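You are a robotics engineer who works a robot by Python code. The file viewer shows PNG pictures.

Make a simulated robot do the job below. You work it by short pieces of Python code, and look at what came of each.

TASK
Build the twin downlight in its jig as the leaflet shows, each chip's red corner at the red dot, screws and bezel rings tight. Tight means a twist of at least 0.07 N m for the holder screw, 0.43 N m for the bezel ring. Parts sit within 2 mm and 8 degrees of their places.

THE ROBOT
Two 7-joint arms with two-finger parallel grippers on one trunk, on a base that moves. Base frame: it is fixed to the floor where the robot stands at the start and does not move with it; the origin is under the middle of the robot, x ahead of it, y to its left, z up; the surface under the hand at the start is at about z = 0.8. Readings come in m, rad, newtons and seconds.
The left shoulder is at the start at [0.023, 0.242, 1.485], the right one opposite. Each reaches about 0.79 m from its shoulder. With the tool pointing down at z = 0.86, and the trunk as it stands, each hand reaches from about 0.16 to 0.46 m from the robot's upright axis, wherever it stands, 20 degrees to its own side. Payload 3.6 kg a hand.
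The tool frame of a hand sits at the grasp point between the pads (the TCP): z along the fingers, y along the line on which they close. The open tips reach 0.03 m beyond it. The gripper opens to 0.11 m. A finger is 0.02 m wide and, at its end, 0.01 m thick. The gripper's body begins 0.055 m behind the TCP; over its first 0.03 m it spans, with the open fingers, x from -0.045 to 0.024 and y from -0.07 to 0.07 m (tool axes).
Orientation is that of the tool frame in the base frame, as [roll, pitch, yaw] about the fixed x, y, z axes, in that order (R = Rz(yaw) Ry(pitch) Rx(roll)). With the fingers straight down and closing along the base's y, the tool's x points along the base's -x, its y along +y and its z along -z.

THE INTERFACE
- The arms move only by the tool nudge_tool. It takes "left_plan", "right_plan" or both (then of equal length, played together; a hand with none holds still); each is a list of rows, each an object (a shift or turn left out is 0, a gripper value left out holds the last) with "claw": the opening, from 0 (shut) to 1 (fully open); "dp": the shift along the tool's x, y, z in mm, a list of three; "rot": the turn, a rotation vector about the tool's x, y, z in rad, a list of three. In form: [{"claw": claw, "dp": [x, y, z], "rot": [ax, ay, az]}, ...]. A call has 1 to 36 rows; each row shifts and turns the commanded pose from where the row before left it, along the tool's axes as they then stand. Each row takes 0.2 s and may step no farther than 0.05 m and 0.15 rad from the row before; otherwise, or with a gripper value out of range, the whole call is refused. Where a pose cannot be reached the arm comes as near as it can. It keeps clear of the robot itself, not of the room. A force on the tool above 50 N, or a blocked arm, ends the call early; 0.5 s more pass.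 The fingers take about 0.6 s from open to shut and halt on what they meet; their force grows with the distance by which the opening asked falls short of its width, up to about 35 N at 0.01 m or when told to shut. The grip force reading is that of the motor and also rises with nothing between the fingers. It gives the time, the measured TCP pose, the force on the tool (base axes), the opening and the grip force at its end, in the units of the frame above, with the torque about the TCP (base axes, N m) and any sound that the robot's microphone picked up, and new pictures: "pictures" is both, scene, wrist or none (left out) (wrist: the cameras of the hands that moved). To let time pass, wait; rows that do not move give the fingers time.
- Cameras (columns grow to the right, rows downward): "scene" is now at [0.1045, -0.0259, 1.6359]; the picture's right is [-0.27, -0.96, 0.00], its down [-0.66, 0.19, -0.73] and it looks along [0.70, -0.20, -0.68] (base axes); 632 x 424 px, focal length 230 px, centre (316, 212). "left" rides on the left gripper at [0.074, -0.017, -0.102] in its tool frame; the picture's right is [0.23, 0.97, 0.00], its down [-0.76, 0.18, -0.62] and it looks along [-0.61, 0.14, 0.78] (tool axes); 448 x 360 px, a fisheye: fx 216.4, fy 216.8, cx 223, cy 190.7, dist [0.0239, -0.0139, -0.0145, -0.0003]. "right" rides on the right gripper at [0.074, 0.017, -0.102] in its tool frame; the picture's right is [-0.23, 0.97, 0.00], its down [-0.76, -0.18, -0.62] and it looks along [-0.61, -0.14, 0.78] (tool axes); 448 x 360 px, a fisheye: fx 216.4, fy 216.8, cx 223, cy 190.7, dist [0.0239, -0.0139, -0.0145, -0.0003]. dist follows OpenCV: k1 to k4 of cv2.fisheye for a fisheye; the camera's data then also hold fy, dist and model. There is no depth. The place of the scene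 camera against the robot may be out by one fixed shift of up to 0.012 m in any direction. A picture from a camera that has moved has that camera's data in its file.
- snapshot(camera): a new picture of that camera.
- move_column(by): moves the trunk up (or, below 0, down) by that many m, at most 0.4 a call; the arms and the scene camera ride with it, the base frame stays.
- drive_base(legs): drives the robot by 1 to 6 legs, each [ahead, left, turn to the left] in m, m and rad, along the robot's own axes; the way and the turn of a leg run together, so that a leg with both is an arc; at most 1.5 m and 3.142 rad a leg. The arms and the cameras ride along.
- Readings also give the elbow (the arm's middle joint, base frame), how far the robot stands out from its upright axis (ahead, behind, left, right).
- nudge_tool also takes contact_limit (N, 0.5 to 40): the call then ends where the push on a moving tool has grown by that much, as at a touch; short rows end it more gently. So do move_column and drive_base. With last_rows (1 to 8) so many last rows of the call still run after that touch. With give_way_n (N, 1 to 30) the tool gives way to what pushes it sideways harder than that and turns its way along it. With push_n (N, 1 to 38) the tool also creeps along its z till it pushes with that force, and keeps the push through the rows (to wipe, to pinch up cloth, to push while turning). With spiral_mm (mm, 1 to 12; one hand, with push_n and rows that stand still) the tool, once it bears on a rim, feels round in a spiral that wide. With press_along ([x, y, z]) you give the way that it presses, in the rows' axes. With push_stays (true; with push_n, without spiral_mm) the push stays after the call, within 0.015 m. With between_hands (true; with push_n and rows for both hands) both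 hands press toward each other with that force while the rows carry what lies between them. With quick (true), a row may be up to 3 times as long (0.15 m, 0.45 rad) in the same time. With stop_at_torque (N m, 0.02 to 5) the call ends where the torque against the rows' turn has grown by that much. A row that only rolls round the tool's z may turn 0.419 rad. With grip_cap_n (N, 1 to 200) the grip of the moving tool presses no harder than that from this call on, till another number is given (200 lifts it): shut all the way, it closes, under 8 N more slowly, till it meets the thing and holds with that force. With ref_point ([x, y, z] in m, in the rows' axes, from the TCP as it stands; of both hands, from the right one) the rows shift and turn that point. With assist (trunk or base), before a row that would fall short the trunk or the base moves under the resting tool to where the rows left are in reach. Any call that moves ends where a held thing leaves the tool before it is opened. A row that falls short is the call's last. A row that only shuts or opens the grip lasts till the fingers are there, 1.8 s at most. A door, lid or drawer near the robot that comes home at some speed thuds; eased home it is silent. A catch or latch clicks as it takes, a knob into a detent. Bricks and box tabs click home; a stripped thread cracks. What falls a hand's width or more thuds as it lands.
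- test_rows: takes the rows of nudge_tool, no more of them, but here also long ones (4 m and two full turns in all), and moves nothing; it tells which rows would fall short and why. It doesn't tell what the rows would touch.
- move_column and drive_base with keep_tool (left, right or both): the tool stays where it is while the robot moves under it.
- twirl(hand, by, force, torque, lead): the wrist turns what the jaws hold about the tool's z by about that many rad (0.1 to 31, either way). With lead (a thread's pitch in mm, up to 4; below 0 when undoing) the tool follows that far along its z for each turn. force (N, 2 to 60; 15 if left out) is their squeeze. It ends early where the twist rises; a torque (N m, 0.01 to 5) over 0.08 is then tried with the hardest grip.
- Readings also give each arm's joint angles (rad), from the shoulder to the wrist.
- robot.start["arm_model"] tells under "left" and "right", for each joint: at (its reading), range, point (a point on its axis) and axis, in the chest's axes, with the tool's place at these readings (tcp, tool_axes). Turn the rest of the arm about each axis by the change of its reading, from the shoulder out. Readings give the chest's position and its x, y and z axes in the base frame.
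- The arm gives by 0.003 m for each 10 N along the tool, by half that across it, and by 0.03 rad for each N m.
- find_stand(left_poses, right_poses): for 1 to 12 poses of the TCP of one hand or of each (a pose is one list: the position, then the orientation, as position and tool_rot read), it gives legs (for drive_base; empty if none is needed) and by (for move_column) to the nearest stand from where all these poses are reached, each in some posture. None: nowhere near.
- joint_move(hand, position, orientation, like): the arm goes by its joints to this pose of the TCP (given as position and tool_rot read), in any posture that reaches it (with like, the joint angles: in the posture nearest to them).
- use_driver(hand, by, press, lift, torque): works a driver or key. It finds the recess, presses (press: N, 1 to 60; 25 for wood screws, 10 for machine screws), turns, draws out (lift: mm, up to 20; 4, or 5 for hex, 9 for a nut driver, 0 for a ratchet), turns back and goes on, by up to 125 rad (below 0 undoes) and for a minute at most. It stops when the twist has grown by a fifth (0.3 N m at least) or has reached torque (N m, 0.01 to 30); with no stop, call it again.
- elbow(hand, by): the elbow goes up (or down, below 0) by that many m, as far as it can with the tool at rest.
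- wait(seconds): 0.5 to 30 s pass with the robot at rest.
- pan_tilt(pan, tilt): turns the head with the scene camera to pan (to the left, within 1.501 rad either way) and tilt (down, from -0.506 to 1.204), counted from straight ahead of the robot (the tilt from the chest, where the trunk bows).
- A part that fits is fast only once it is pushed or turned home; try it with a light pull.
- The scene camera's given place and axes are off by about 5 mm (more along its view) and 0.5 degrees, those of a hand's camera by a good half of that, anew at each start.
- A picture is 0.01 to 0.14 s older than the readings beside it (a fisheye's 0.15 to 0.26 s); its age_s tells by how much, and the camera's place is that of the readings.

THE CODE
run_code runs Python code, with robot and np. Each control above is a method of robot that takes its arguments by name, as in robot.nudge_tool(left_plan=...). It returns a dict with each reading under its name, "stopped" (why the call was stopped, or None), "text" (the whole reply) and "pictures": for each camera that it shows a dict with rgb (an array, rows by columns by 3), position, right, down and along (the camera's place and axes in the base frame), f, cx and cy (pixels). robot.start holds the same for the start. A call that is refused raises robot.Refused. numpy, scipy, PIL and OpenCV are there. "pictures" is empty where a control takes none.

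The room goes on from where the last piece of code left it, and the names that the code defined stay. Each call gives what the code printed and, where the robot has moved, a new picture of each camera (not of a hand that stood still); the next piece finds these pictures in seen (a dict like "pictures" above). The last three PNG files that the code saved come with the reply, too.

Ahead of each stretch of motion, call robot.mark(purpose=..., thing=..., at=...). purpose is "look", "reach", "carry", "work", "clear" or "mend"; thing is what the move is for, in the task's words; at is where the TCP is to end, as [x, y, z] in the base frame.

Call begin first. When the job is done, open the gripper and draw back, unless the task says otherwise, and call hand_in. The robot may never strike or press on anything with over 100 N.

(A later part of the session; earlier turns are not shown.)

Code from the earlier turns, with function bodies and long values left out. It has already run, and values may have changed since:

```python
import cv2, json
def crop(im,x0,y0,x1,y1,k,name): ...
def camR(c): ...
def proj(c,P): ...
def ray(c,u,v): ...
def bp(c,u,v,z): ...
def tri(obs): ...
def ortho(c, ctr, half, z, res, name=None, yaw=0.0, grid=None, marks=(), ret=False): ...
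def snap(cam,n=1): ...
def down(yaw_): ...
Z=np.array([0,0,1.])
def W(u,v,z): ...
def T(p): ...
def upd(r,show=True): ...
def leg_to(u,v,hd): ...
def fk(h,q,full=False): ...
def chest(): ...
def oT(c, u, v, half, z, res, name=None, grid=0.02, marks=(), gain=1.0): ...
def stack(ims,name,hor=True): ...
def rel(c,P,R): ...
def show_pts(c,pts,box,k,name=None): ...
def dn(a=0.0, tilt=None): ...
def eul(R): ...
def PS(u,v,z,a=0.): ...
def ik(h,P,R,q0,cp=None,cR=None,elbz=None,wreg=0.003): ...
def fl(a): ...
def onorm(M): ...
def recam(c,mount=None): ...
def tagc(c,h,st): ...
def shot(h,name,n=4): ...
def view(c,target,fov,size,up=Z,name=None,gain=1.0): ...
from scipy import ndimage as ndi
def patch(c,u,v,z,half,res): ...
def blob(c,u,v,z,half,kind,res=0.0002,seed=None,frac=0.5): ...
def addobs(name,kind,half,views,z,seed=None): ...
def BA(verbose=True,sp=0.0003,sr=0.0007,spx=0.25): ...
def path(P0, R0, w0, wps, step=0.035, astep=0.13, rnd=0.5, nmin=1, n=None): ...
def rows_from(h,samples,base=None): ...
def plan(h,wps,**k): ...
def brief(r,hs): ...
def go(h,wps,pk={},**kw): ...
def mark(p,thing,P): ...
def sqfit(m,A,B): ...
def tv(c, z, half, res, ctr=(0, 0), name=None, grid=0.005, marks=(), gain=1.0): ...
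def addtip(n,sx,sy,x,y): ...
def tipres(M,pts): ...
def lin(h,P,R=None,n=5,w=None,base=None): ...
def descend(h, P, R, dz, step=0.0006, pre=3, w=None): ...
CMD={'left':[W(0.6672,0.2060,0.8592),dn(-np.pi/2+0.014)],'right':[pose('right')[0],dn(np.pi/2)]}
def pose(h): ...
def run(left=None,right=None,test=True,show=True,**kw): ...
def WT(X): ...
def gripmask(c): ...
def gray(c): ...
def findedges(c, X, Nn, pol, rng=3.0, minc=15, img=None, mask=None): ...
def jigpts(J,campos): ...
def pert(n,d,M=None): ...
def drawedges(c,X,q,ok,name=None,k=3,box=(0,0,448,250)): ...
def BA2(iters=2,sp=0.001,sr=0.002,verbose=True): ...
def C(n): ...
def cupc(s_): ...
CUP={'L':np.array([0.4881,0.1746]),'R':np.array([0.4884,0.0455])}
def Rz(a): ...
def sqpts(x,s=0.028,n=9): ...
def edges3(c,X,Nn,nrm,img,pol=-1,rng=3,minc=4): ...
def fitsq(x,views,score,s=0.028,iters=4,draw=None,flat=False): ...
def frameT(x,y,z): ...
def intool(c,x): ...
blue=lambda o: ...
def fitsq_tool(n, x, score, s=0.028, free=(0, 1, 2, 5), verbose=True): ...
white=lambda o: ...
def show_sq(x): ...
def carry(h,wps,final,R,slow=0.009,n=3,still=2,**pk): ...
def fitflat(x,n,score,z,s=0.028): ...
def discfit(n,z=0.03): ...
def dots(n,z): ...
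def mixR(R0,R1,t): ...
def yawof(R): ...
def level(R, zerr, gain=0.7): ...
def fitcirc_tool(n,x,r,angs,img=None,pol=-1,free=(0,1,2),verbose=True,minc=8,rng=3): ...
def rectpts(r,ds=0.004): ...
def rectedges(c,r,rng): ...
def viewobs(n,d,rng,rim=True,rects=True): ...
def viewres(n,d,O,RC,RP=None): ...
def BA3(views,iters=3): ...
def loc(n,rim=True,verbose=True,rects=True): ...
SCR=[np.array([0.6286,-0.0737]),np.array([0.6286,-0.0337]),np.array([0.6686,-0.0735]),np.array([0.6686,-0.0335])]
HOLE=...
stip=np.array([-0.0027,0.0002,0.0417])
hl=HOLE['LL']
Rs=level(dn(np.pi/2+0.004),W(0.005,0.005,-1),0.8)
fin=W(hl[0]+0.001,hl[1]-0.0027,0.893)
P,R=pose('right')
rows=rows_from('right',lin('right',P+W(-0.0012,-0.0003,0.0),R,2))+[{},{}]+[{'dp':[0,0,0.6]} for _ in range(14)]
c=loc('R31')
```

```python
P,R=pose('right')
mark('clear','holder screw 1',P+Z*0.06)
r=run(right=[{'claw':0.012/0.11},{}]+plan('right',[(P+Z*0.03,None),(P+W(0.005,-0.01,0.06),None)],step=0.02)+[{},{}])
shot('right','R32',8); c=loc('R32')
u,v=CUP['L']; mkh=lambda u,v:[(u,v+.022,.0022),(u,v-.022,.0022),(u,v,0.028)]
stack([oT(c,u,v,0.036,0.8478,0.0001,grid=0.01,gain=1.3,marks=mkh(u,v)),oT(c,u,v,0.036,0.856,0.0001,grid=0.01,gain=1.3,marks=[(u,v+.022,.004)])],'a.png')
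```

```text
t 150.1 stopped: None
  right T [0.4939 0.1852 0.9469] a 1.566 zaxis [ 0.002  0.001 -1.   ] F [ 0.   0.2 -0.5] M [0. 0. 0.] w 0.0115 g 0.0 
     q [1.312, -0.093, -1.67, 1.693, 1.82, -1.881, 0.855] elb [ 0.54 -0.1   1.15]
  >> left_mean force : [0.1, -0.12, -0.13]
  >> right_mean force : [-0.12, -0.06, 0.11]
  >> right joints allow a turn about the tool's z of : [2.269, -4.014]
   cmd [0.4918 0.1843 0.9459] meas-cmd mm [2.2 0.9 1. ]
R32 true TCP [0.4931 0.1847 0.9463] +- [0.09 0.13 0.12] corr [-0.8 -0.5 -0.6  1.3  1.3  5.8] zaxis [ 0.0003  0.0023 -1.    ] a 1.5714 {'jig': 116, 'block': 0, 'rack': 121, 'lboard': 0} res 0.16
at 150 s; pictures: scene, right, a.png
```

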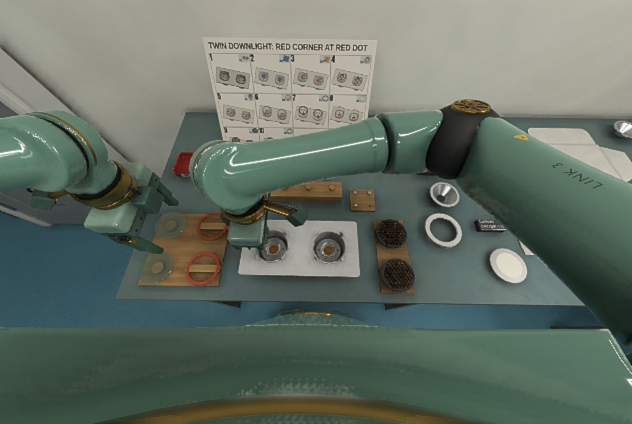

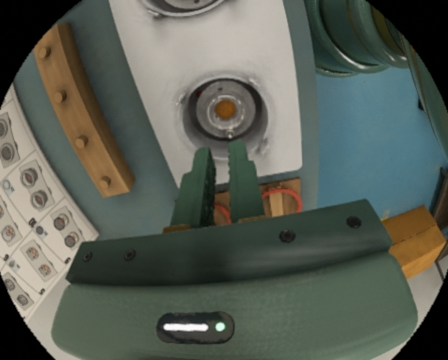

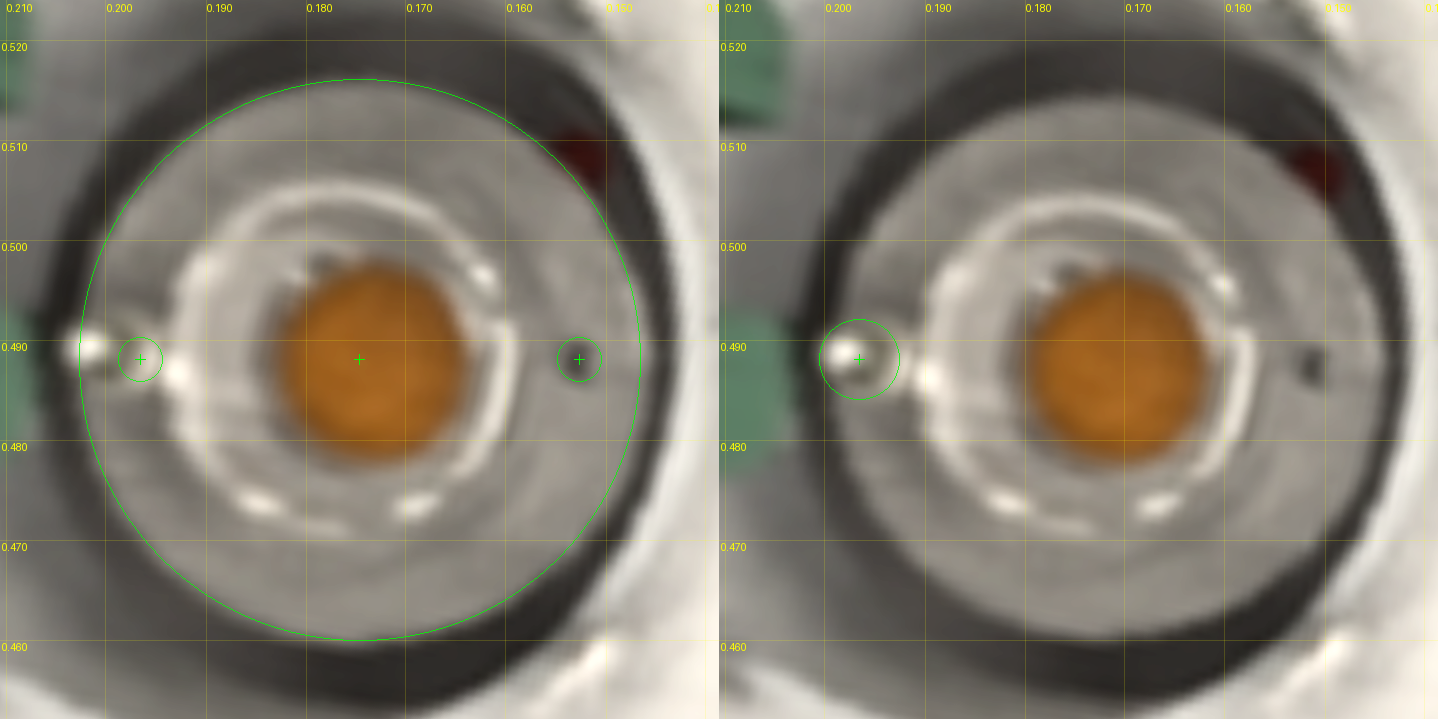

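```python
NR=[33]
def rshot(n=8,**k):
    nm='R%d'%NR[0]; NR[0]+=1; shot('right',nm,n); return loc(nm,**k)
RS=level(dn(np.pi/2+0.004),W(0.004,0.005,-1),0.8)
def to_screw(s,xoff,via):
    fin=W(s[0]+0.0015,s[1]+xoff+0.0005,0.851)
    mark('reach',SNAME,W(s[0],s[1]+xoff,0.842))
    run(right=carry('right',via+[(fin+Z*0.05,RS,0.016)],fin,RS,slow=0.009,n=2,step=0.035))
    c=rshot(); e=W(s[0],s[1]+xoff,0.8112)-(c['P']+c['R']@[0,0,0.0305]); print('to go',np.round(T(e)*1e3,1))
    P,R=pose('right'); e=T(e); e[:2]*=0.75
    run(right=rows_from('right',lin('right',P+WT(e),R,3,w=0.015))+[{},{},{}])
    c=rshot(); print('screw in tool',np.round(c['R'].T@(W(*s,0.8112)-c['P'])*1e3,2))
    tv(c,0.0285,(0.02,0.02),0.00007,gain=1.4,name='a.png')
SNAME='holder screw 2'
to_screw(SCR[1],0.002,[(W(0.55,0.08,0.95),None,0.016)])
```

```text
t 153.2 stopped: None
  right T [ 0.6296 -0.032   0.8504] a 1.566 zaxis [ 0.     0.001 -1.   ] F [-0.   0.1 -0.2] M [0.01 0.01 0.02] w 0.0167 g 0.1 
     q [1.107, 0.487, -1.529, 1.611, 1.567, -1.651, 0.106] elb [ 0.5  -0.28  1.11]
  >> left_mean force : [0.21, 0.25, 0.05]
  >> right_mean force : [-0.01, 0.16, -0.25]
  >> right joints allow a turn about the tool's z of : [2.793, -2.967]
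   cmd [ 0.6301 -0.0312  0.851 ] meas-cmd mm [-0.5 -0.8 -0.6]
R33 true TCP [ 0.6301 -0.0303  0.8498] +- [0.09 0.1  0.15] corr [ 0.5  1.7 -0.6 -9.7  2.3  2.8] zaxis [-0.0019 -0.0087 -1.    ] a 1.5684 {'jig': 26, 'block': 45, 'rack': 1, 'lboard': 32} res 0.23
to go [-1.5 -1.1 -8.1]
t 154.5 stopped: None
  right T [ 0.6278 -0.0309  0.8437] a 1.566 zaxis [ 0.     0.001 -1.   ] F [-0.5  0.7  0.1] M [-0.03 -0.02  0.03] w 0.0145 g 0.0 
     q [1.091, 0.482, -1.531, 1.597, 1.546, -1.634, 0.094] elb [ 0.5  -0.28  1.1 ]
  >> left_mean force : [-0.54, -0.06, 0.18]
  >> right_mean force : [0.24, 0.11, 0.2]
  >> right joints allow a turn about the tool's z of : [2.793, -2.967]
   cmd [ 0.629  -0.0321  0.8429] meas-cmd mm [-1.2  1.1  0.8]
R34 true TCP [ 0.6279 -0.031   0.8419] +- [0.08 0.1  0.15] corr [ 0.1 -0.1 -1.8 -6.1  0.3  3.3] zaxis [ 0.0002 -0.0051 -1.    ] a 1.5689 {'jig': 16, 'block': 45, 'rack': 0, 'lboard': 30} res 0.18
screw in tool [ 2.52 -0.68 30.69]
at 155 s; pictures: scene, right, a.png
```

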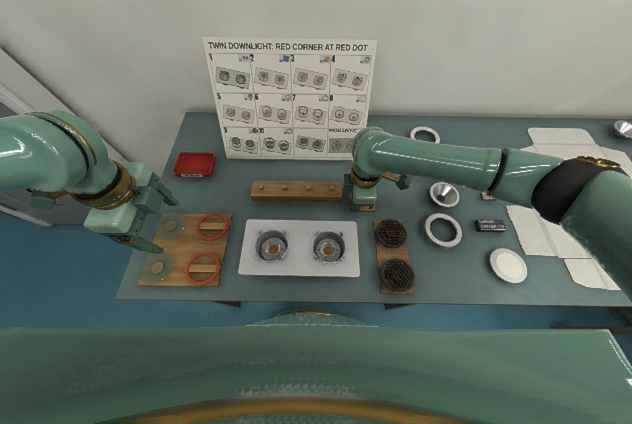

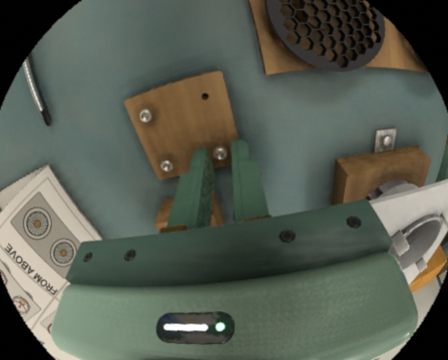

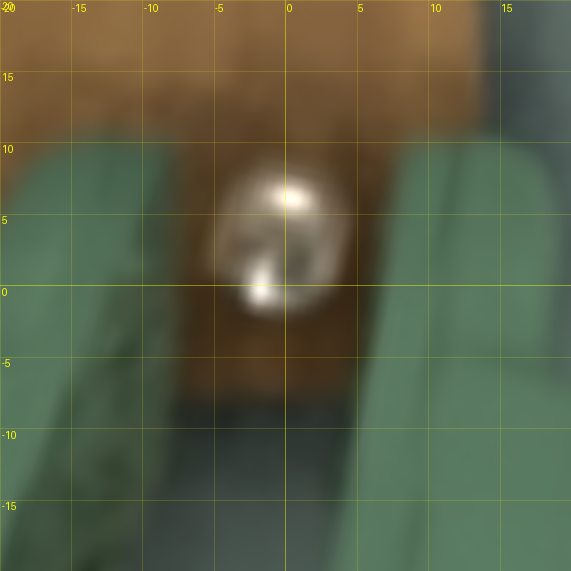

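```python
def highl(c):
    res=0.0001; X,Y=np.meshgrid(np.arange(-.012,.014,res),np.arange(-.003,.003,res),indexing='ij')
    uv=proj(c,c['P']+np.stack([X,Y,np.full_like(X,0.0285)],-1)@c['R'].T).astype(np.float32); g=cv2.remap(c['f32'].mean(-1),uv[...,0],uv[...,1],cv2.INTER_CUBIC)
    m=(g==ndi.maximum_filter(g,21))&(g>0.55*g.max()); print('highlights',[(round(x*1e3,1),round(y*1e3,1),int(v)) for x,y,v in zip(X[m],Y[m],g[m])])
def take_screw(s,hole,via):
    global stip
    r=run(right=[{'claw':0.0},{}],grip_cap_n=18,test=False,show=False); print('w',r['right_gripper_width'],r['right_grip_force'])
    assert 0.006<r['right_gripper_width']<0.009
    c=rshot(); si=c['R'].T@(W(*s,0.8112)-c['P']); print('screw in tool',np.round(si*1e3,2)); highl(c)
    stip=np.array([si[0],0.0002,si[2]+0.0119]); hl=HOLE[hole]
    P,R=pose('right'); off=W(-0.0012,0,0) if hole[0]=='L' else W(0.0,0,0)
    fin=W(hl[0],hl[1]+stip[0],0.8478+stip[2]+0.003)+off
    mark('carry',SNAME,fin-Z*0.009)
    rows=rows_from('right',lin('right',P+Z*0.012,R,4)); b=(P+Z*0.012,R); CMD['right']=list(b)
    rows+=carry('right',[(P+W(-0.005,0.005,0.07),None)]+via+[(fin+W(0.005,-0.01,0.06),RS),(fin+Z*0.04,RS)],fin,RS,slow=0.009,n=3,step=0.035); CMD['right']=[P,R]
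    run(right=rows)
    c=rshot(); highl(c); print('tip at',T(c['P']+c['R']@stip),hl)
    stack([tv(c,0.0285,(0.02,0.02),0.00006,gain=2.0),oT(c,hl[0],hl[1],0.025,0.8478,0.000075,grid=0.01,gain=2.0,marks=[(hl[0],hl[1],0.0022)])],'a.png')
    return c
highl(C('R27')); highl(C('R29'))
c=take_screw(SCR[1],'LR',[(W(0.56,0.05,0.955),RS)])
```

```text
highlights [(np.float64(-5.6), np.float64(-1.1), 133), (np.float64(0.2), np.float64(1.0), 185)]
highlights [(np.float64(-5.6), np.float64(-1.1), 132), (np.float64(0.2), np.float64(0.9), 184), (np.float64(4.1), np.float64(1.9), 201), (np.float64(8.8), np.float64(2.9), 118), (np.float64(9.3), np.float64(-1.3), 117)]
w 0.0082 17.1
R35 true TCP [ 0.6287 -0.0309  0.8422] +- [0.08 0.1  0.14] corr [-0.7  1.1  0.1 -6.4  0.9  3.1] zaxis [-0.0005 -0.0054 -1.    ] a 1.5687 {'jig': 16, 'block': 45, 'rack': 1, 'lboard': 31} res 0.20
screw in tool [ 2.61  0.13 31.02]
highlights [(np.float64(-0.5), np.float64(-0.8), 135), (np.float64(6.0), np.float64(1.3), 183)]
t 159.6 stopped: None
  right T [0.4878 0.1562 0.8922] a 1.566 zaxis [-0.002  0.001 -1.   ] F [ 0.1 -0.4  1. ] M [ 0.02 -0.02  0.03] w 0.0082 g 17.4 
     q [1.185, -0.003, -1.724, 1.723, 1.653, -1.82, 0.798] elb [ 0.52 -0.13  1.11]
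  >> left_mean force : [0.21, -0.34, -0.01]
  >> right_mean force : [0.02, 0.07, -0.24]
  >> right joints allow a turn about the tool's z of : [2.094, -3.665]
   cmd [0.4868 0.1552 0.8937] meas-cmd mm [ 1.   1.  -1.5]
R36 true TCP [0.4866 0.1554 0.8913] +- [0.06 0.08 0.1 ] corr [-1.3 -0.8 -0.9 -1.7  1.3  8. ] zaxis [-0.0029 -0.0007 -1.    ] a 1.5736 {'jig': 91, 'block': 0, 'rack': 100, 'lboard': 0} res 0.16
highlights [(np.float64(-10.4), np.float64(1.9), 79), (np.float64(-8.3), np.float64(2.2), 78), (np.float64(-4.8), np.float64(2.9), 77), (np.float64(-0.6), np.float64(-0.5), 99), (np.float64(3.8), np.float64(-1.3), 78), (np.float64(8.0), np.float64(1.0), 103), (np.float64(12.6), np.float64(0.9), 131)]
tip at [0.48626827 0.15274754 0.84833008] [0.488  0.1526]
at 160 s; pictures: scene, right, a.png
```

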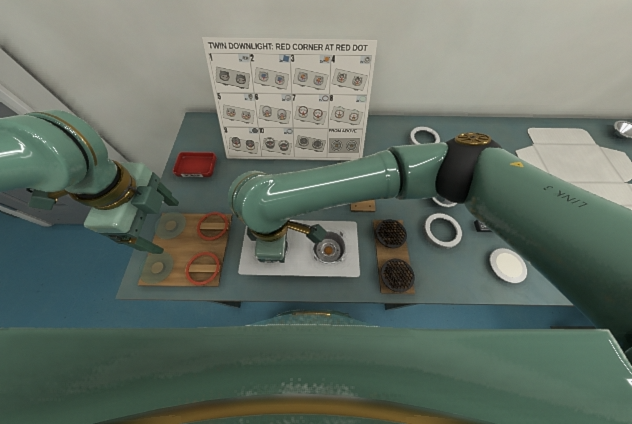

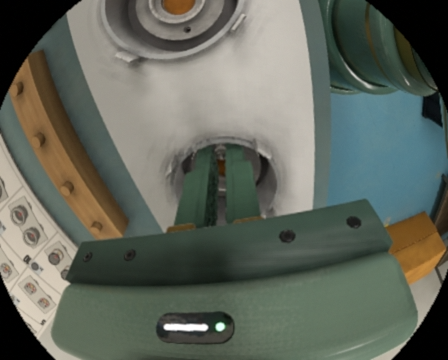

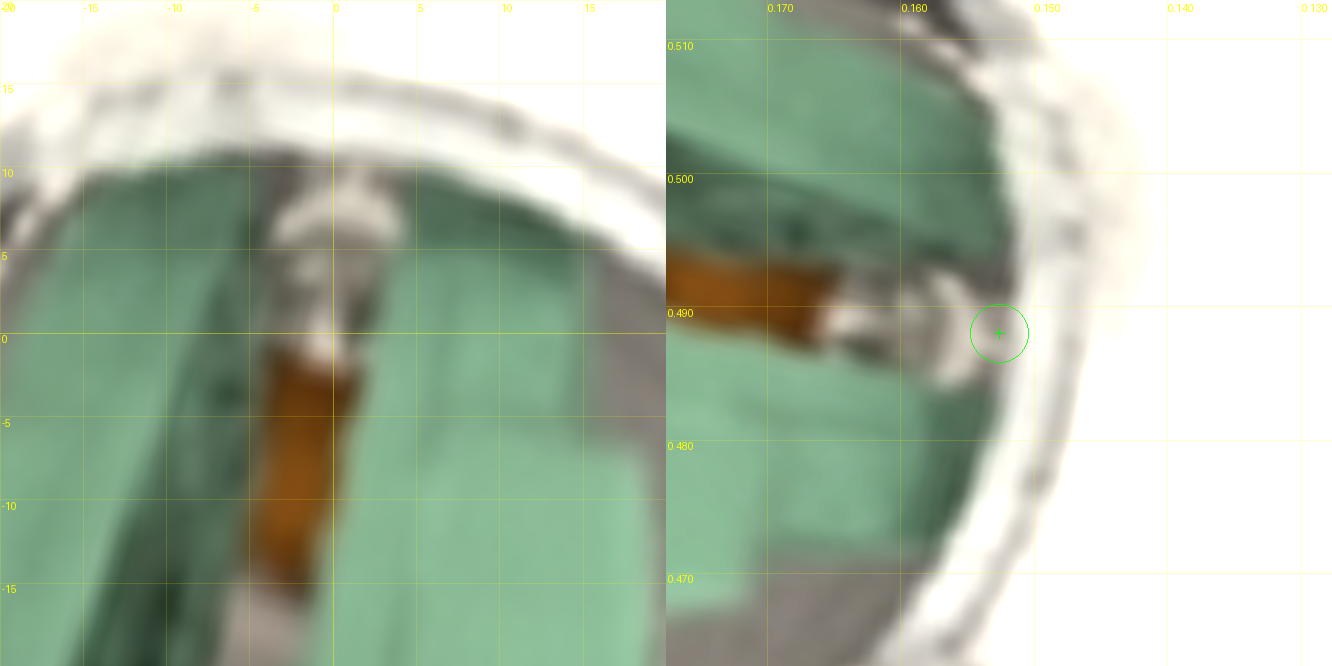

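```python
def insert(du,dv,dz=0.0,n=16):
    P,R=pose('right')
    rows=rows_from('right',lin('right',P+W(du,dv,dz),R,2))+[{},{}]+[{'dp':[0,0,0.6]} for _ in range(n)]
    run(right=rows,contact_limit=2.5)
    c=rshot(); print('tip at',T(c['P']+c['R']@stip),hl)
    stack([tv(c,0.0285,(0.02,0.02),0.00006,gain=2.0),oT(c,hl[0],hl[1],0.025,0.8478,0.000075,grid=0.01,gain=2.0,marks=[(hl[0],hl[1],0.0022)])],'a.png')
hl=HOLE['LR']
insert(0.0011,0.0)
```

```text
t 164.0 stopped: stopped in row 19 (right hand): the force on the tool changed by as much as was asked; the commanded pose now lies on the row's line, as far along as the tool got
  right T [0.4888 0.1557 0.8844] a 1.566 zaxis [ 0.     0.001 -1.   ] F [0.1 0.6 1.6] M [-0.01 -0.    0.02] w 0.0082 g 17.1 
     q [1.173, -0.002, -1.73, 1.709, 1.634, -1.81, 0.782] elb [ 0.53 -0.13  1.11]
  >> right joints allow a turn about the tool's z of : [2.269, -3.665]
  >> stopped in row 19 (right hand) : the force on the tool changed by as much as was asked; the commanded pose now lies on the row's line, as far along as the tool got
   cmd [0.4879 0.1552 0.8844] meas-cmd mm [1.  0.5 0. ]
R37 true TCP [0.4881 0.1549 0.885 ] +- [0.06 0.08 0.09] corr [-0.7 -0.8  0.6 -1.2  1.1  8.1] zaxis [-0.0007 -0.0002 -1.    ] a 1.5737 {'jig': 84, 'block': 0, 'rack': 97, 'lboard': 0} res 0.16
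tip at [0.48792599 0.15228051 0.84207921] [0.488  0.1526]
at 164 s; pictures: scene, right, a.png
```

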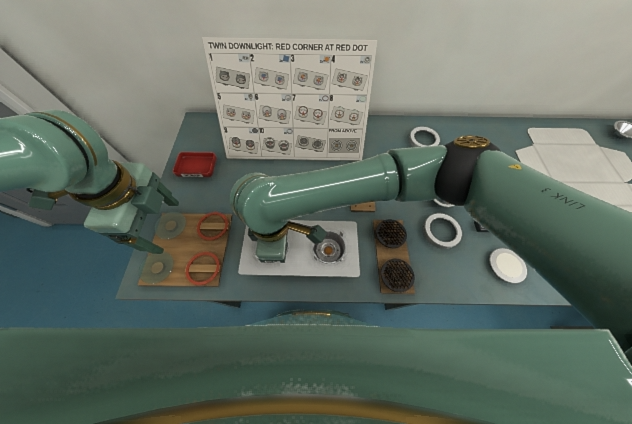

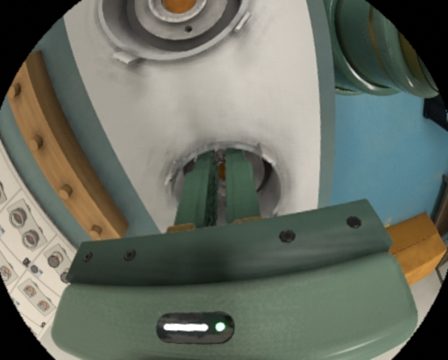

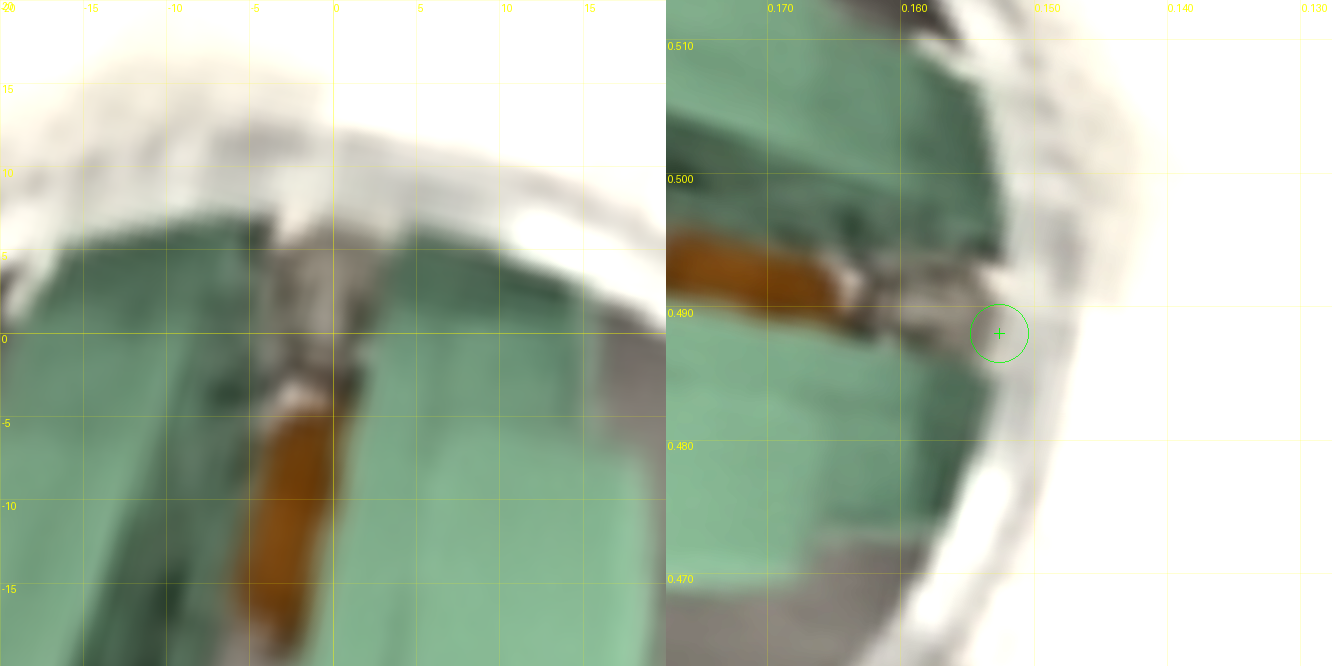

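```python
def leave(k,name='b.png'):
    P,R=pose('right'); mark('clear',SNAME,P+Z*0.06)
    run(right=[{'claw':0.012/0.11},{}]+plan('right',[(P+Z*0.03,None),(P+W(0.003,0.0,0.062),None)],step=0.02)+[{},{}],show=False)
    c=rshot(); u,v=CUP[k]
    stack([oT(c,u,v,0.036,0.8478,0.0001,grid=0.01,gain=1.3,marks=mkh(u,v)),oT(c,u,v,0.036,0.855,0.0001,grid=0.01,gain=1.3,marks=[(u,v+.022,.004),(u,v-.022,.004)])],name)
leave('L')
SNAME='holder screw 3'
to_screw(SCR[3],-0.002,[(W(0.56,0.07,0.95),None,0.016)])
```

```text
R38 true TCP [0.4915 0.1535 0.9478] +- [0.09 0.13 0.13] corr [ 0.2 -0.3 -0.6 -0.9  1.3  6.1] zaxis [-0.0008  0.0001 -1.    ] a 1.5717 {'jig': 123, 'block': 0, 'rack': 143, 'lboard': 0} res 0.17
t 169.1 stopped: None
  right T [ 0.669  -0.0356  0.8519] a 1.568 zaxis [ 0.003  0.003 -1.   ] F [ 0.1 -1.  -0.5] M [0.01 0.   0.03] w 0.0159 g 0.1 
     q [1.122, 0.438, -1.487, 1.447, 1.592, -1.632, -0.031] elb [ 0.51 -0.26  1.12]
  >> left_mean force : [0.06, 0.27, 0.28]
  >> right_mean force : [0.6, -0.23, -0.34]
  >> right joints allow a turn about the tool's z of : [2.967, -2.967]
   cmd [ 0.6701 -0.035   0.851 ] meas-cmd mm [-1.1 -0.6  0.9]
R39 true TCP [ 0.6685 -0.035   0.8514] +- [0.1  0.14 0.19] corr [-0.5  0.5 -0.5 -3.8  3.6  1.5] zaxis [-0.001  -0.0008 -1.    ] a 1.5691 {'jig': 12, 'block': 48, 'rack': 3, 'lboard': 23} res 0.19
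to go [ 0.1 -0.4 -9.7]
t 170.4 stopped: None
  right T [ 0.6683 -0.034   0.8416] a 1.568 zaxis [ 0.003  0.003 -1.   ] F [-0.2 -0.9 -0.1] M [-0.02 -0.03 -0.01] w 0.0147 g 0.1 
     q [1.105, 0.428, -1.489, 1.421, 1.569, -1.609, -0.051] elb [ 0.5  -0.26  1.11]
  >> left_mean force : [-0.19, 0.11, -0.02]
  >> right_mean force : [0.05, 0.36, -0.26]
  >> right joints allow a turn about the tool's z of : [2.967, -2.967]
   cmd [ 0.6702 -0.0353  0.8413] meas-cmd mm [-1.9  1.3  0.3]
R40 true TCP [ 0.6689 -0.0347  0.8422] +- [0.09 0.13 0.22] corr [ 0.6 -0.7  0.6 -0.9  5.3  2.9] zaxis [-0.0028  0.0021 -1.    ] a 1.5705 {'jig': 7, 'block': 47, 'rack': 0, 'lboard': 21} res 0.19
screw in tool [-1.17  0.21 30.99]
at 170 s; pictures: scene, right, b.png, a.png
```

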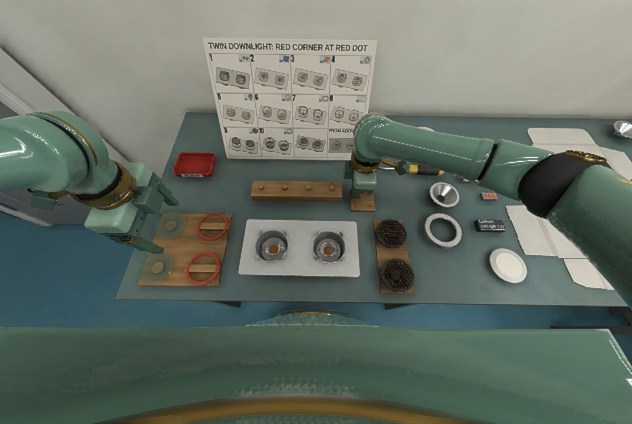

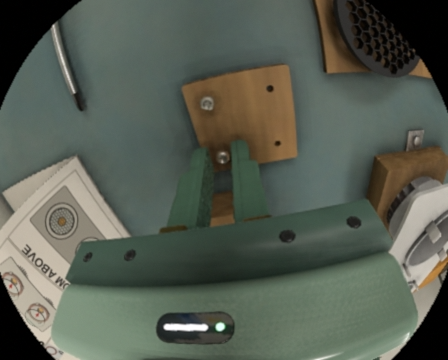

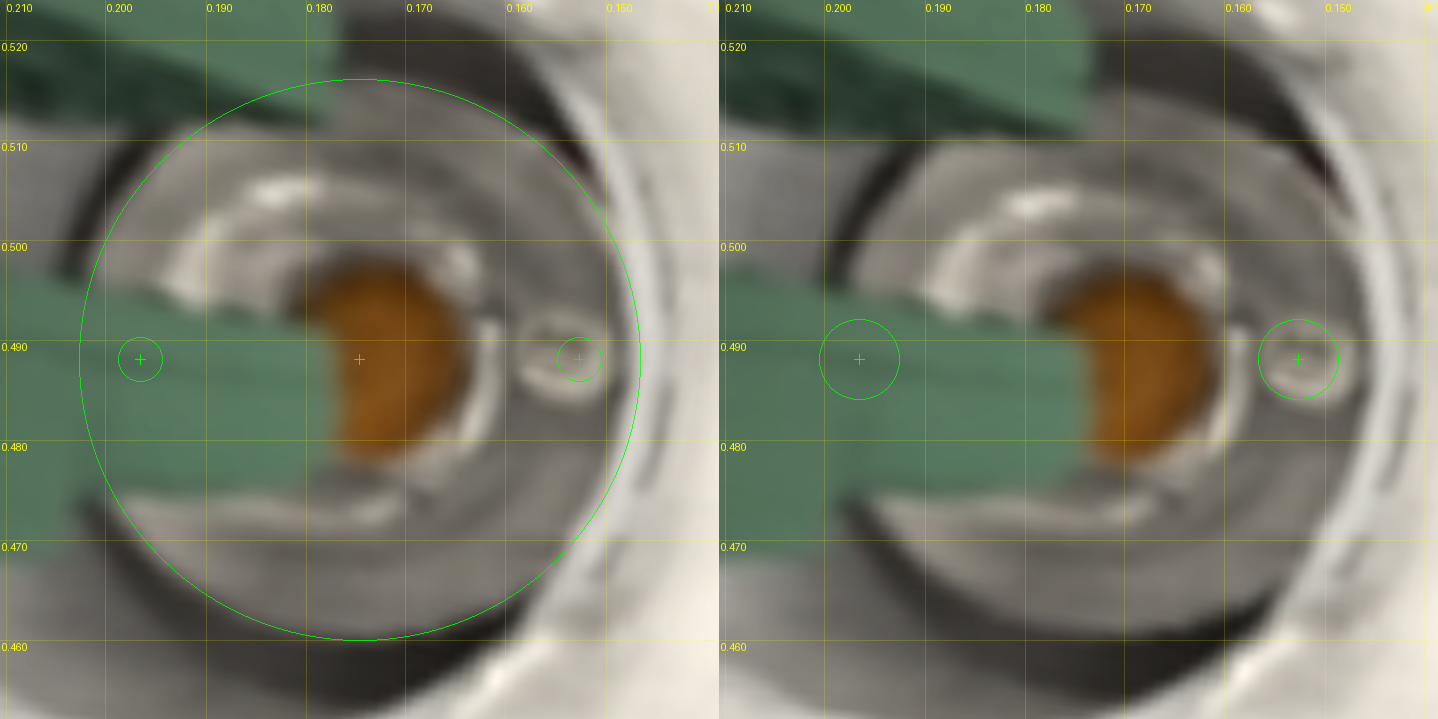

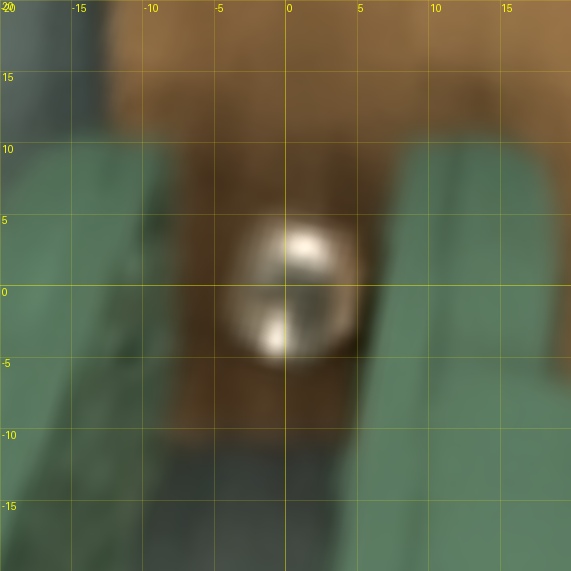

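```python
run(right=[{'dp':[0.5,0,0.4]},{}],show=False)
c=take_screw(SCR[3],'RL',[(W(0.58,0.01,0.955),RS)]); hl=HOLE['RL']
```

```text
w 0.0078 17.6
R41 true TCP [ 0.6681 -0.0359  0.8419] +- [0.11 0.12 0.21] corr [-0.2 -0.5  1.  -2.1 -2.7  1.5] zaxis [ 0.0053  0.0009 -1.    ] a 1.5691 {'jig': 8, 'block': 47, 'rack': 0, 'lboard': 21} res 0.20
screw in tool [-2.39 -0.34 30.67]
highlights [(np.float64(-4.7), np.float64(-1.1), 107), (np.float64(1.2), np.float64(1.1), 159)]
t 176.0 stopped: None
  right T [0.4875 0.0666 0.8944] a 1.568 zaxis [ 0.001  0.003 -1.   ] F [ 0.1  0.8 -0.6] M [ 0.01 -0.04 -0.01] w 0.0078 g 18.3 
     q [1.18, 0.29, -1.721, 2.007, 1.607, -1.834, 0.791] elb [ 0.52 -0.22  1.11]
  >> left_mean force : [-0.22, 0.41, -0.27]
  >> right_mean force : [-0.07, 0.31, 0.03]
  >> right joints allow a turn about the tool's z of : [2.094, -3.665]
   cmd [0.4884 0.0651 0.8934] meas-cmd mm [-0.9  1.5  1. ]
R42 true TCP [0.4874 0.0649 0.8939] +- [0.06 0.05 0.1 ] corr [-0.1 -1.7 -0.5 -0.4 -1.   3.8] zaxis [ 0.0016  0.0026 -1.    ] a 1.5714 {'jig': 107, 'block': 39, 'rack': 86, 'lboard': 2} res 0.14
highlights [(np.float64(-4.7), np.float64(-1.0), 129), (np.float64(1.4), np.float64(1.1), 168), (np.float64(5.5), np.float64(1.8), 196), (np.float64(10.1), np.float64(1.2), 111), (np.float64(10.4), np.float64(-1.2), 114)]
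tip at [0.48724201 0.06735343 0.8513465 ] [0.4884 0.0675]
at 176 s; pictures: scene, right, a.png
```

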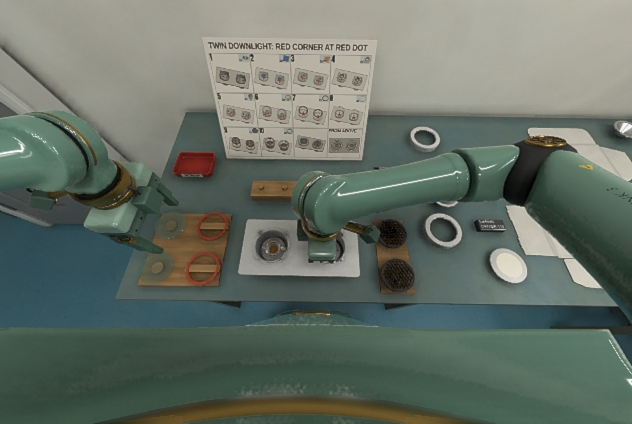

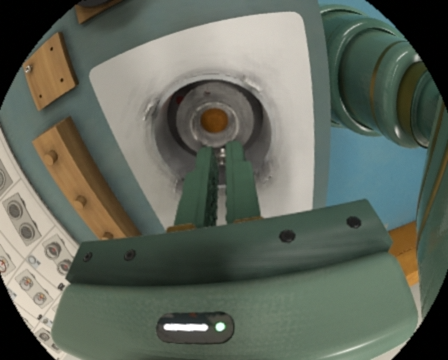

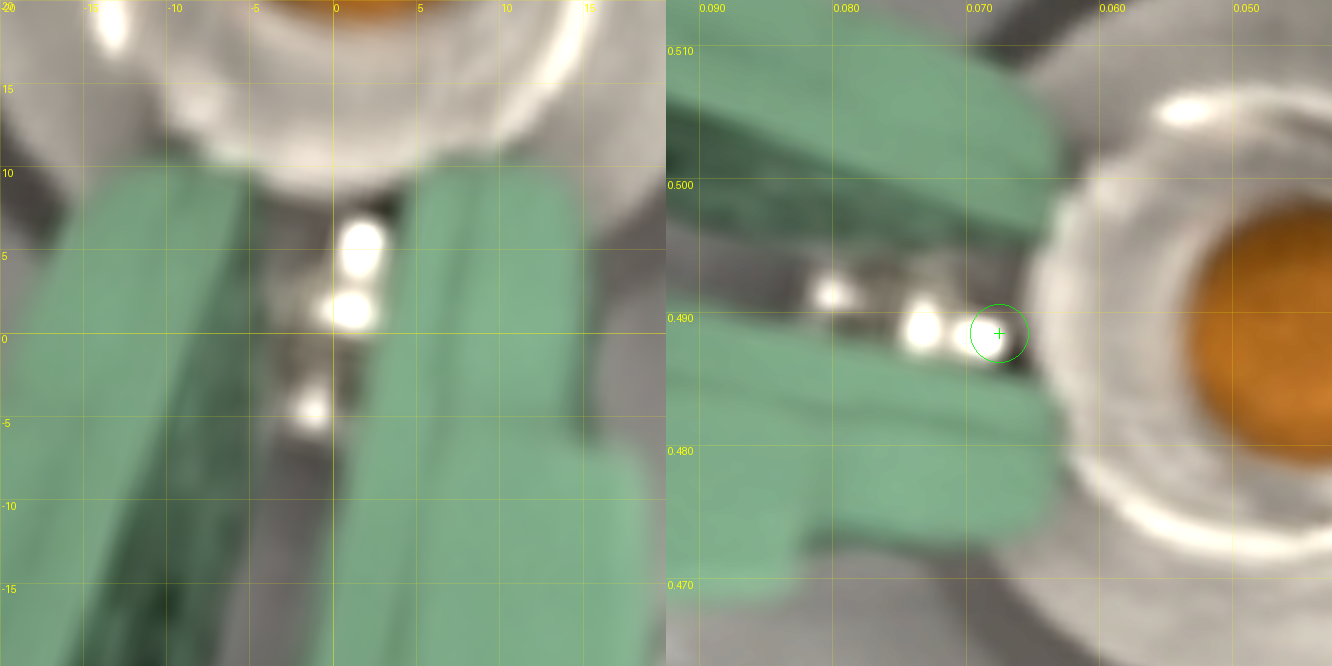

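```python
stip[0]=-0.0019
insert(0.0006,0.0003,-0.0022,n=18)
```

```text
t 179.8 stopped: stopped in row 16 (right hand): the force on the tool changed by as much as was asked; the commanded pose now lies on the row's line, as far along as the tool got
  right T [0.4887 0.0661 0.8849] a 1.568 zaxis [ 0.001  0.003 -1.   ] F [ 0.  -0.8  1.2] M [-0.02 -0.01  0.01] w 0.0078 g 18.4 
     q [1.159, 0.291, -1.724, 1.983, 1.58, -1.819, 0.764] elb [ 0.52 -0.22  1.11]
  >> right joints allow a turn about the tool's z of : [2.094, -3.665]
  >> stopped in row 16 (right hand) : the force on the tool changed by as much as was asked; the commanded pose now lies on the row's line, as far along as the tool got
   cmd [0.489  0.0654 0.8849] meas-cmd mm [-0.2  0.7  0. ]
R43 true TCP [0.4892 0.0647 0.8849] +- [0.05 0.05 0.09] corr [ 0.4 -1.4  0.  -0.5 -0.3  4.2] zaxis [ 0.0009  0.0025 -1.    ] a 1.5718 {'jig': 103, 'block': 37, 'rack': 82, 'lboard': 2} res 0.16
tip at [0.4890219  0.06672134 0.84234828] [0.4884 0.0675]
at 180 s; pictures: scene, right, a.png
```

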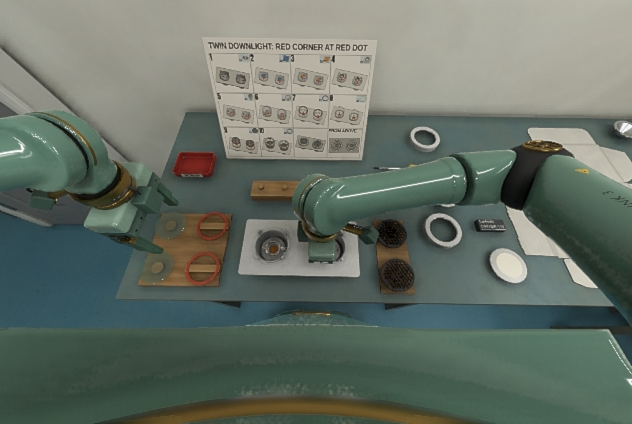

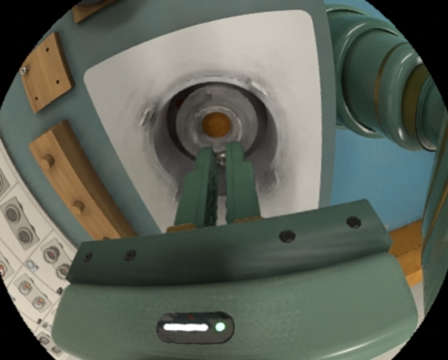

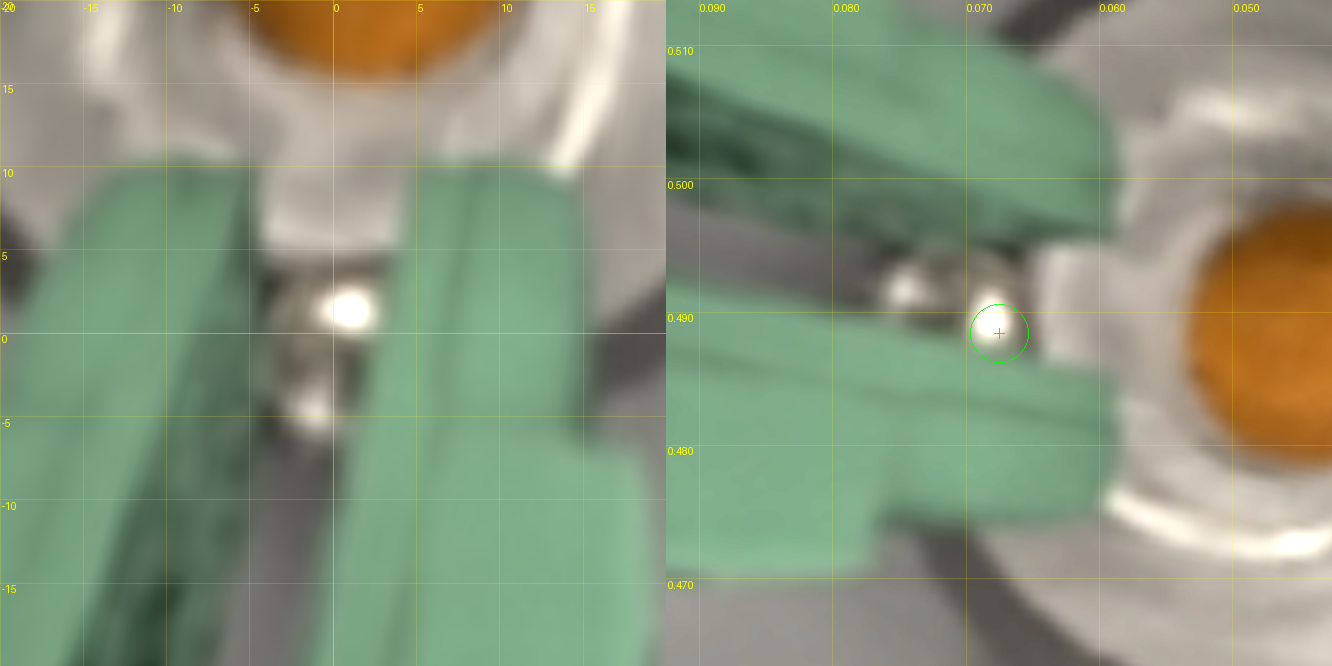

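```python
leave('R')
SNAME='holder screw 4'
to_screw(SCR[2],0.002,[(W(0.57,0.0,0.95),None,0.016)])
```

```text
R44 true TCP [0.4922 0.0655 0.9458] +- [0.1  0.1  0.15] corr [ 1.  -1.2 -0.5 -1.2 -0.2  3.1] zaxis [ 0.0008  0.0018 -1.    ] a 1.5707 {'jig': 118, 'block': 64, 'rack': 110, 'lboard': 6} res 0.15
t 184.4 stopped: None
  right T [ 0.6674 -0.0708  0.8517] a 1.571 zaxis [ 0.005 -0.002 -1.   ] F [-0.5  0.4 -0.1] M [ 0.01 -0.03  0.02] w 0.0149 g 0.1 
     q [1.117, 0.527, -1.478, 1.494, 1.593, -1.621, -0.077] elb [ 0.49 -0.29  1.11]
  >> left_mean force : [0.02, -0.18, -0.14]
  >> right_mean force : [-0.07, 0.46, -0.32]
  >> right joints allow a turn about the tool's z of : [2.967, -2.793]
   cmd [ 0.6701 -0.071   0.851 ] meas-cmd mm [-2.7  0.2  0.7]
R45 true TCP [ 0.668  -0.0701  0.8516] +- [0.1  0.16 0.23] corr [ 0.5  0.6 -0.1 -1.1 -1.1 -0. ] zaxis [ 0.0057 -0.0031 -1.    ] a 1.5705 {'jig': 10, 'block': 41, 'rack': 0, 'lboard': 48} res 0.13
to go [ 0.5 -1.3 -9.9]
t 185.7 stopped: None
  right T [ 0.6677 -0.0713  0.8421] a 1.571 zaxis [ 0.005 -0.004 -1.   ] F [-0.7 -0.6  0.1] M [0.05 0.01 0.01] w 0.0149 g 0.0 
     q [1.1, 0.522, -1.478, 1.473, 1.573, -1.6, -0.096] elb [ 0.49 -0.29  1.11]
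  >> left_mean force : [-0.03, 0.21, -0.19]
  >> right_mean force : [0.27, 0.2, -0.1]
  >> right joints allow a turn about the tool's z of : [2.967, -2.793]
   cmd [ 0.6705 -0.072   0.8411] meas-cmd mm [-2.7  0.6  1. ]
R46 true TCP [ 0.6676 -0.0711  0.8417] +- [0.1  0.16 0.25] corr [-0.1  0.2 -0.4  1.2  1.5  0.7] zaxis [ 0.0031 -0.0028 -1.    ] a 1.5713 {'jig': 5, 'block': 33, 'rack': 0, 'lboard': 43} res 0.20
screw in tool [ 2.34 -0.86 30.51]
at 186 s; pictures: scene, right, b.png, a.png
```

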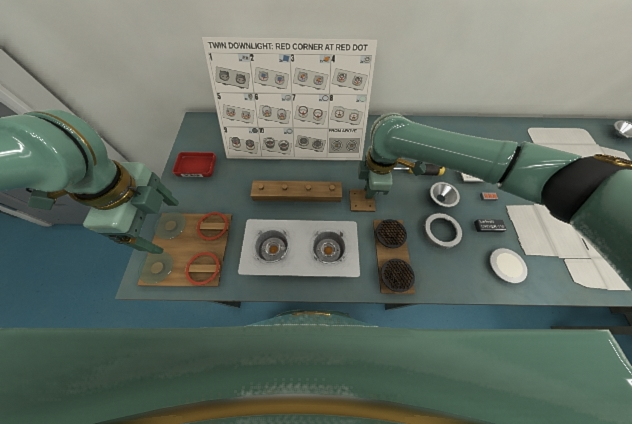

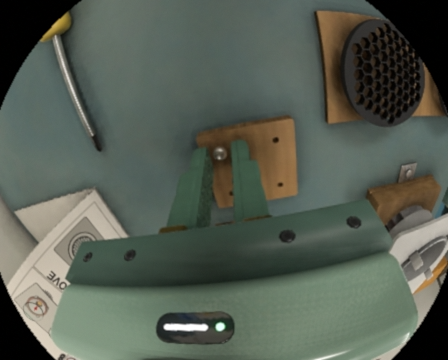

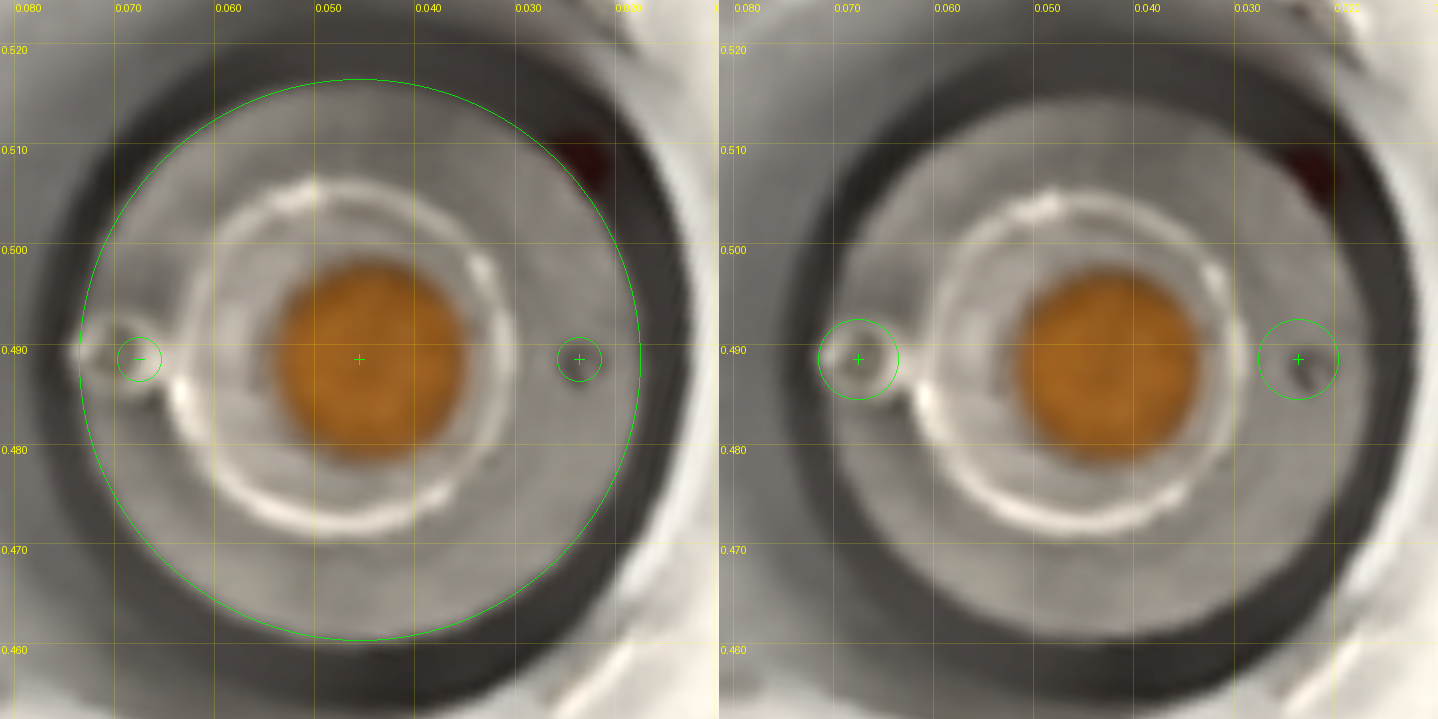

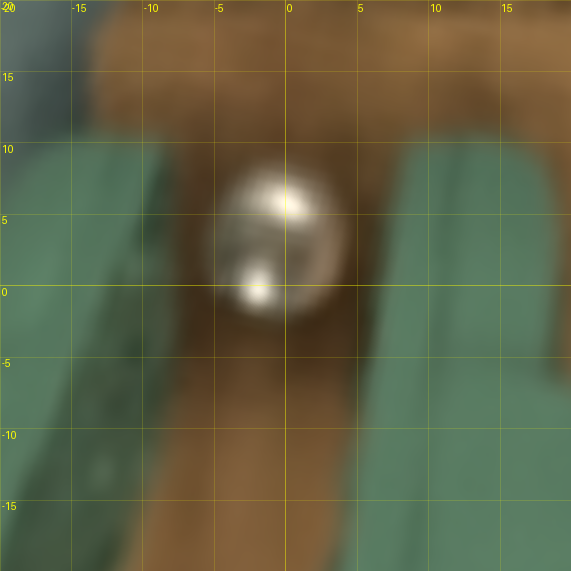

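```python
HOLE['RR']=np.array([0.4879,0.0234])
c=take_screw(SCR[2],'RR',[(W(0.58,-0.03,0.955),RS)]); hl=HOLE['RR']
```

```text
w 0.008 26.7
R47 true TCP [ 0.6686 -0.071   0.8418] +- [0.1  0.16 0.25] corr [ 0.7  0.6  0.1 -2.9 -0.2  2.6] zaxis [ 0.0006 -0.0009 -1.    ] a 1.5722 {'jig': 5, 'block': 35, 'rack': 0, 'lboard': 43} res 0.22
screw in tool [ 2.45 -0.   30.61]
highlights [(np.float64(-0.5), np.float64(-1.0), 130), (np.float64(5.5), np.float64(1.2), 164)]
t 190.8 stopped: None
  right T [0.4876 0.0268 0.8928] a 1.570 zaxis [ 0. -0. -1.] F [-0.2  0.6 -0.7] M [0.01 0.   0.01] w 0.0078 g 25.2 
     q [1.157, 0.422, -1.71, 2.096, 1.578, -1.834, 0.744] elb [ 0.51 -0.26  1.11]
  >> left_mean force : [-0.26, 0.15, 0.23]
  >> right_mean force : [0.1, 0.63, -0.01]
  >> right joints allow a turn about the tool's z of : [2.269, -3.665]
   cmd [0.4879 0.0259 0.8933] meas-cmd mm [-0.3  0.9 -0.5]
R48 true TCP [0.4875 0.0257 0.8925] +- [0.08 0.07 0.13] corr [-0.1 -1.  -0.3 -2.  -0.7  3.3] zaxis [ 0.0011 -0.002  -1.    ] a 1.5729 {'jig': 73, 'block': 64, 'rack': 65, 'lboard': 21} res 0.20
highlights [(np.float64(-10.2), np.float64(1.9), 71), (np.float64(-1.2), np.float64(1.8), 68), (np.float64(-0.5), np.float64(-1.0), 121), (np.float64(6.4), np.float64(-2.6), 71), (np.float64(7.5), np.float64(0.4), 71), (np.float64(12.2), np.float64(2.4), 116)]
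tip at [0.48737047 0.02321168 0.84999992] [0.4879 0.0234]
at 191 s; pictures: scene, right, a.png
```

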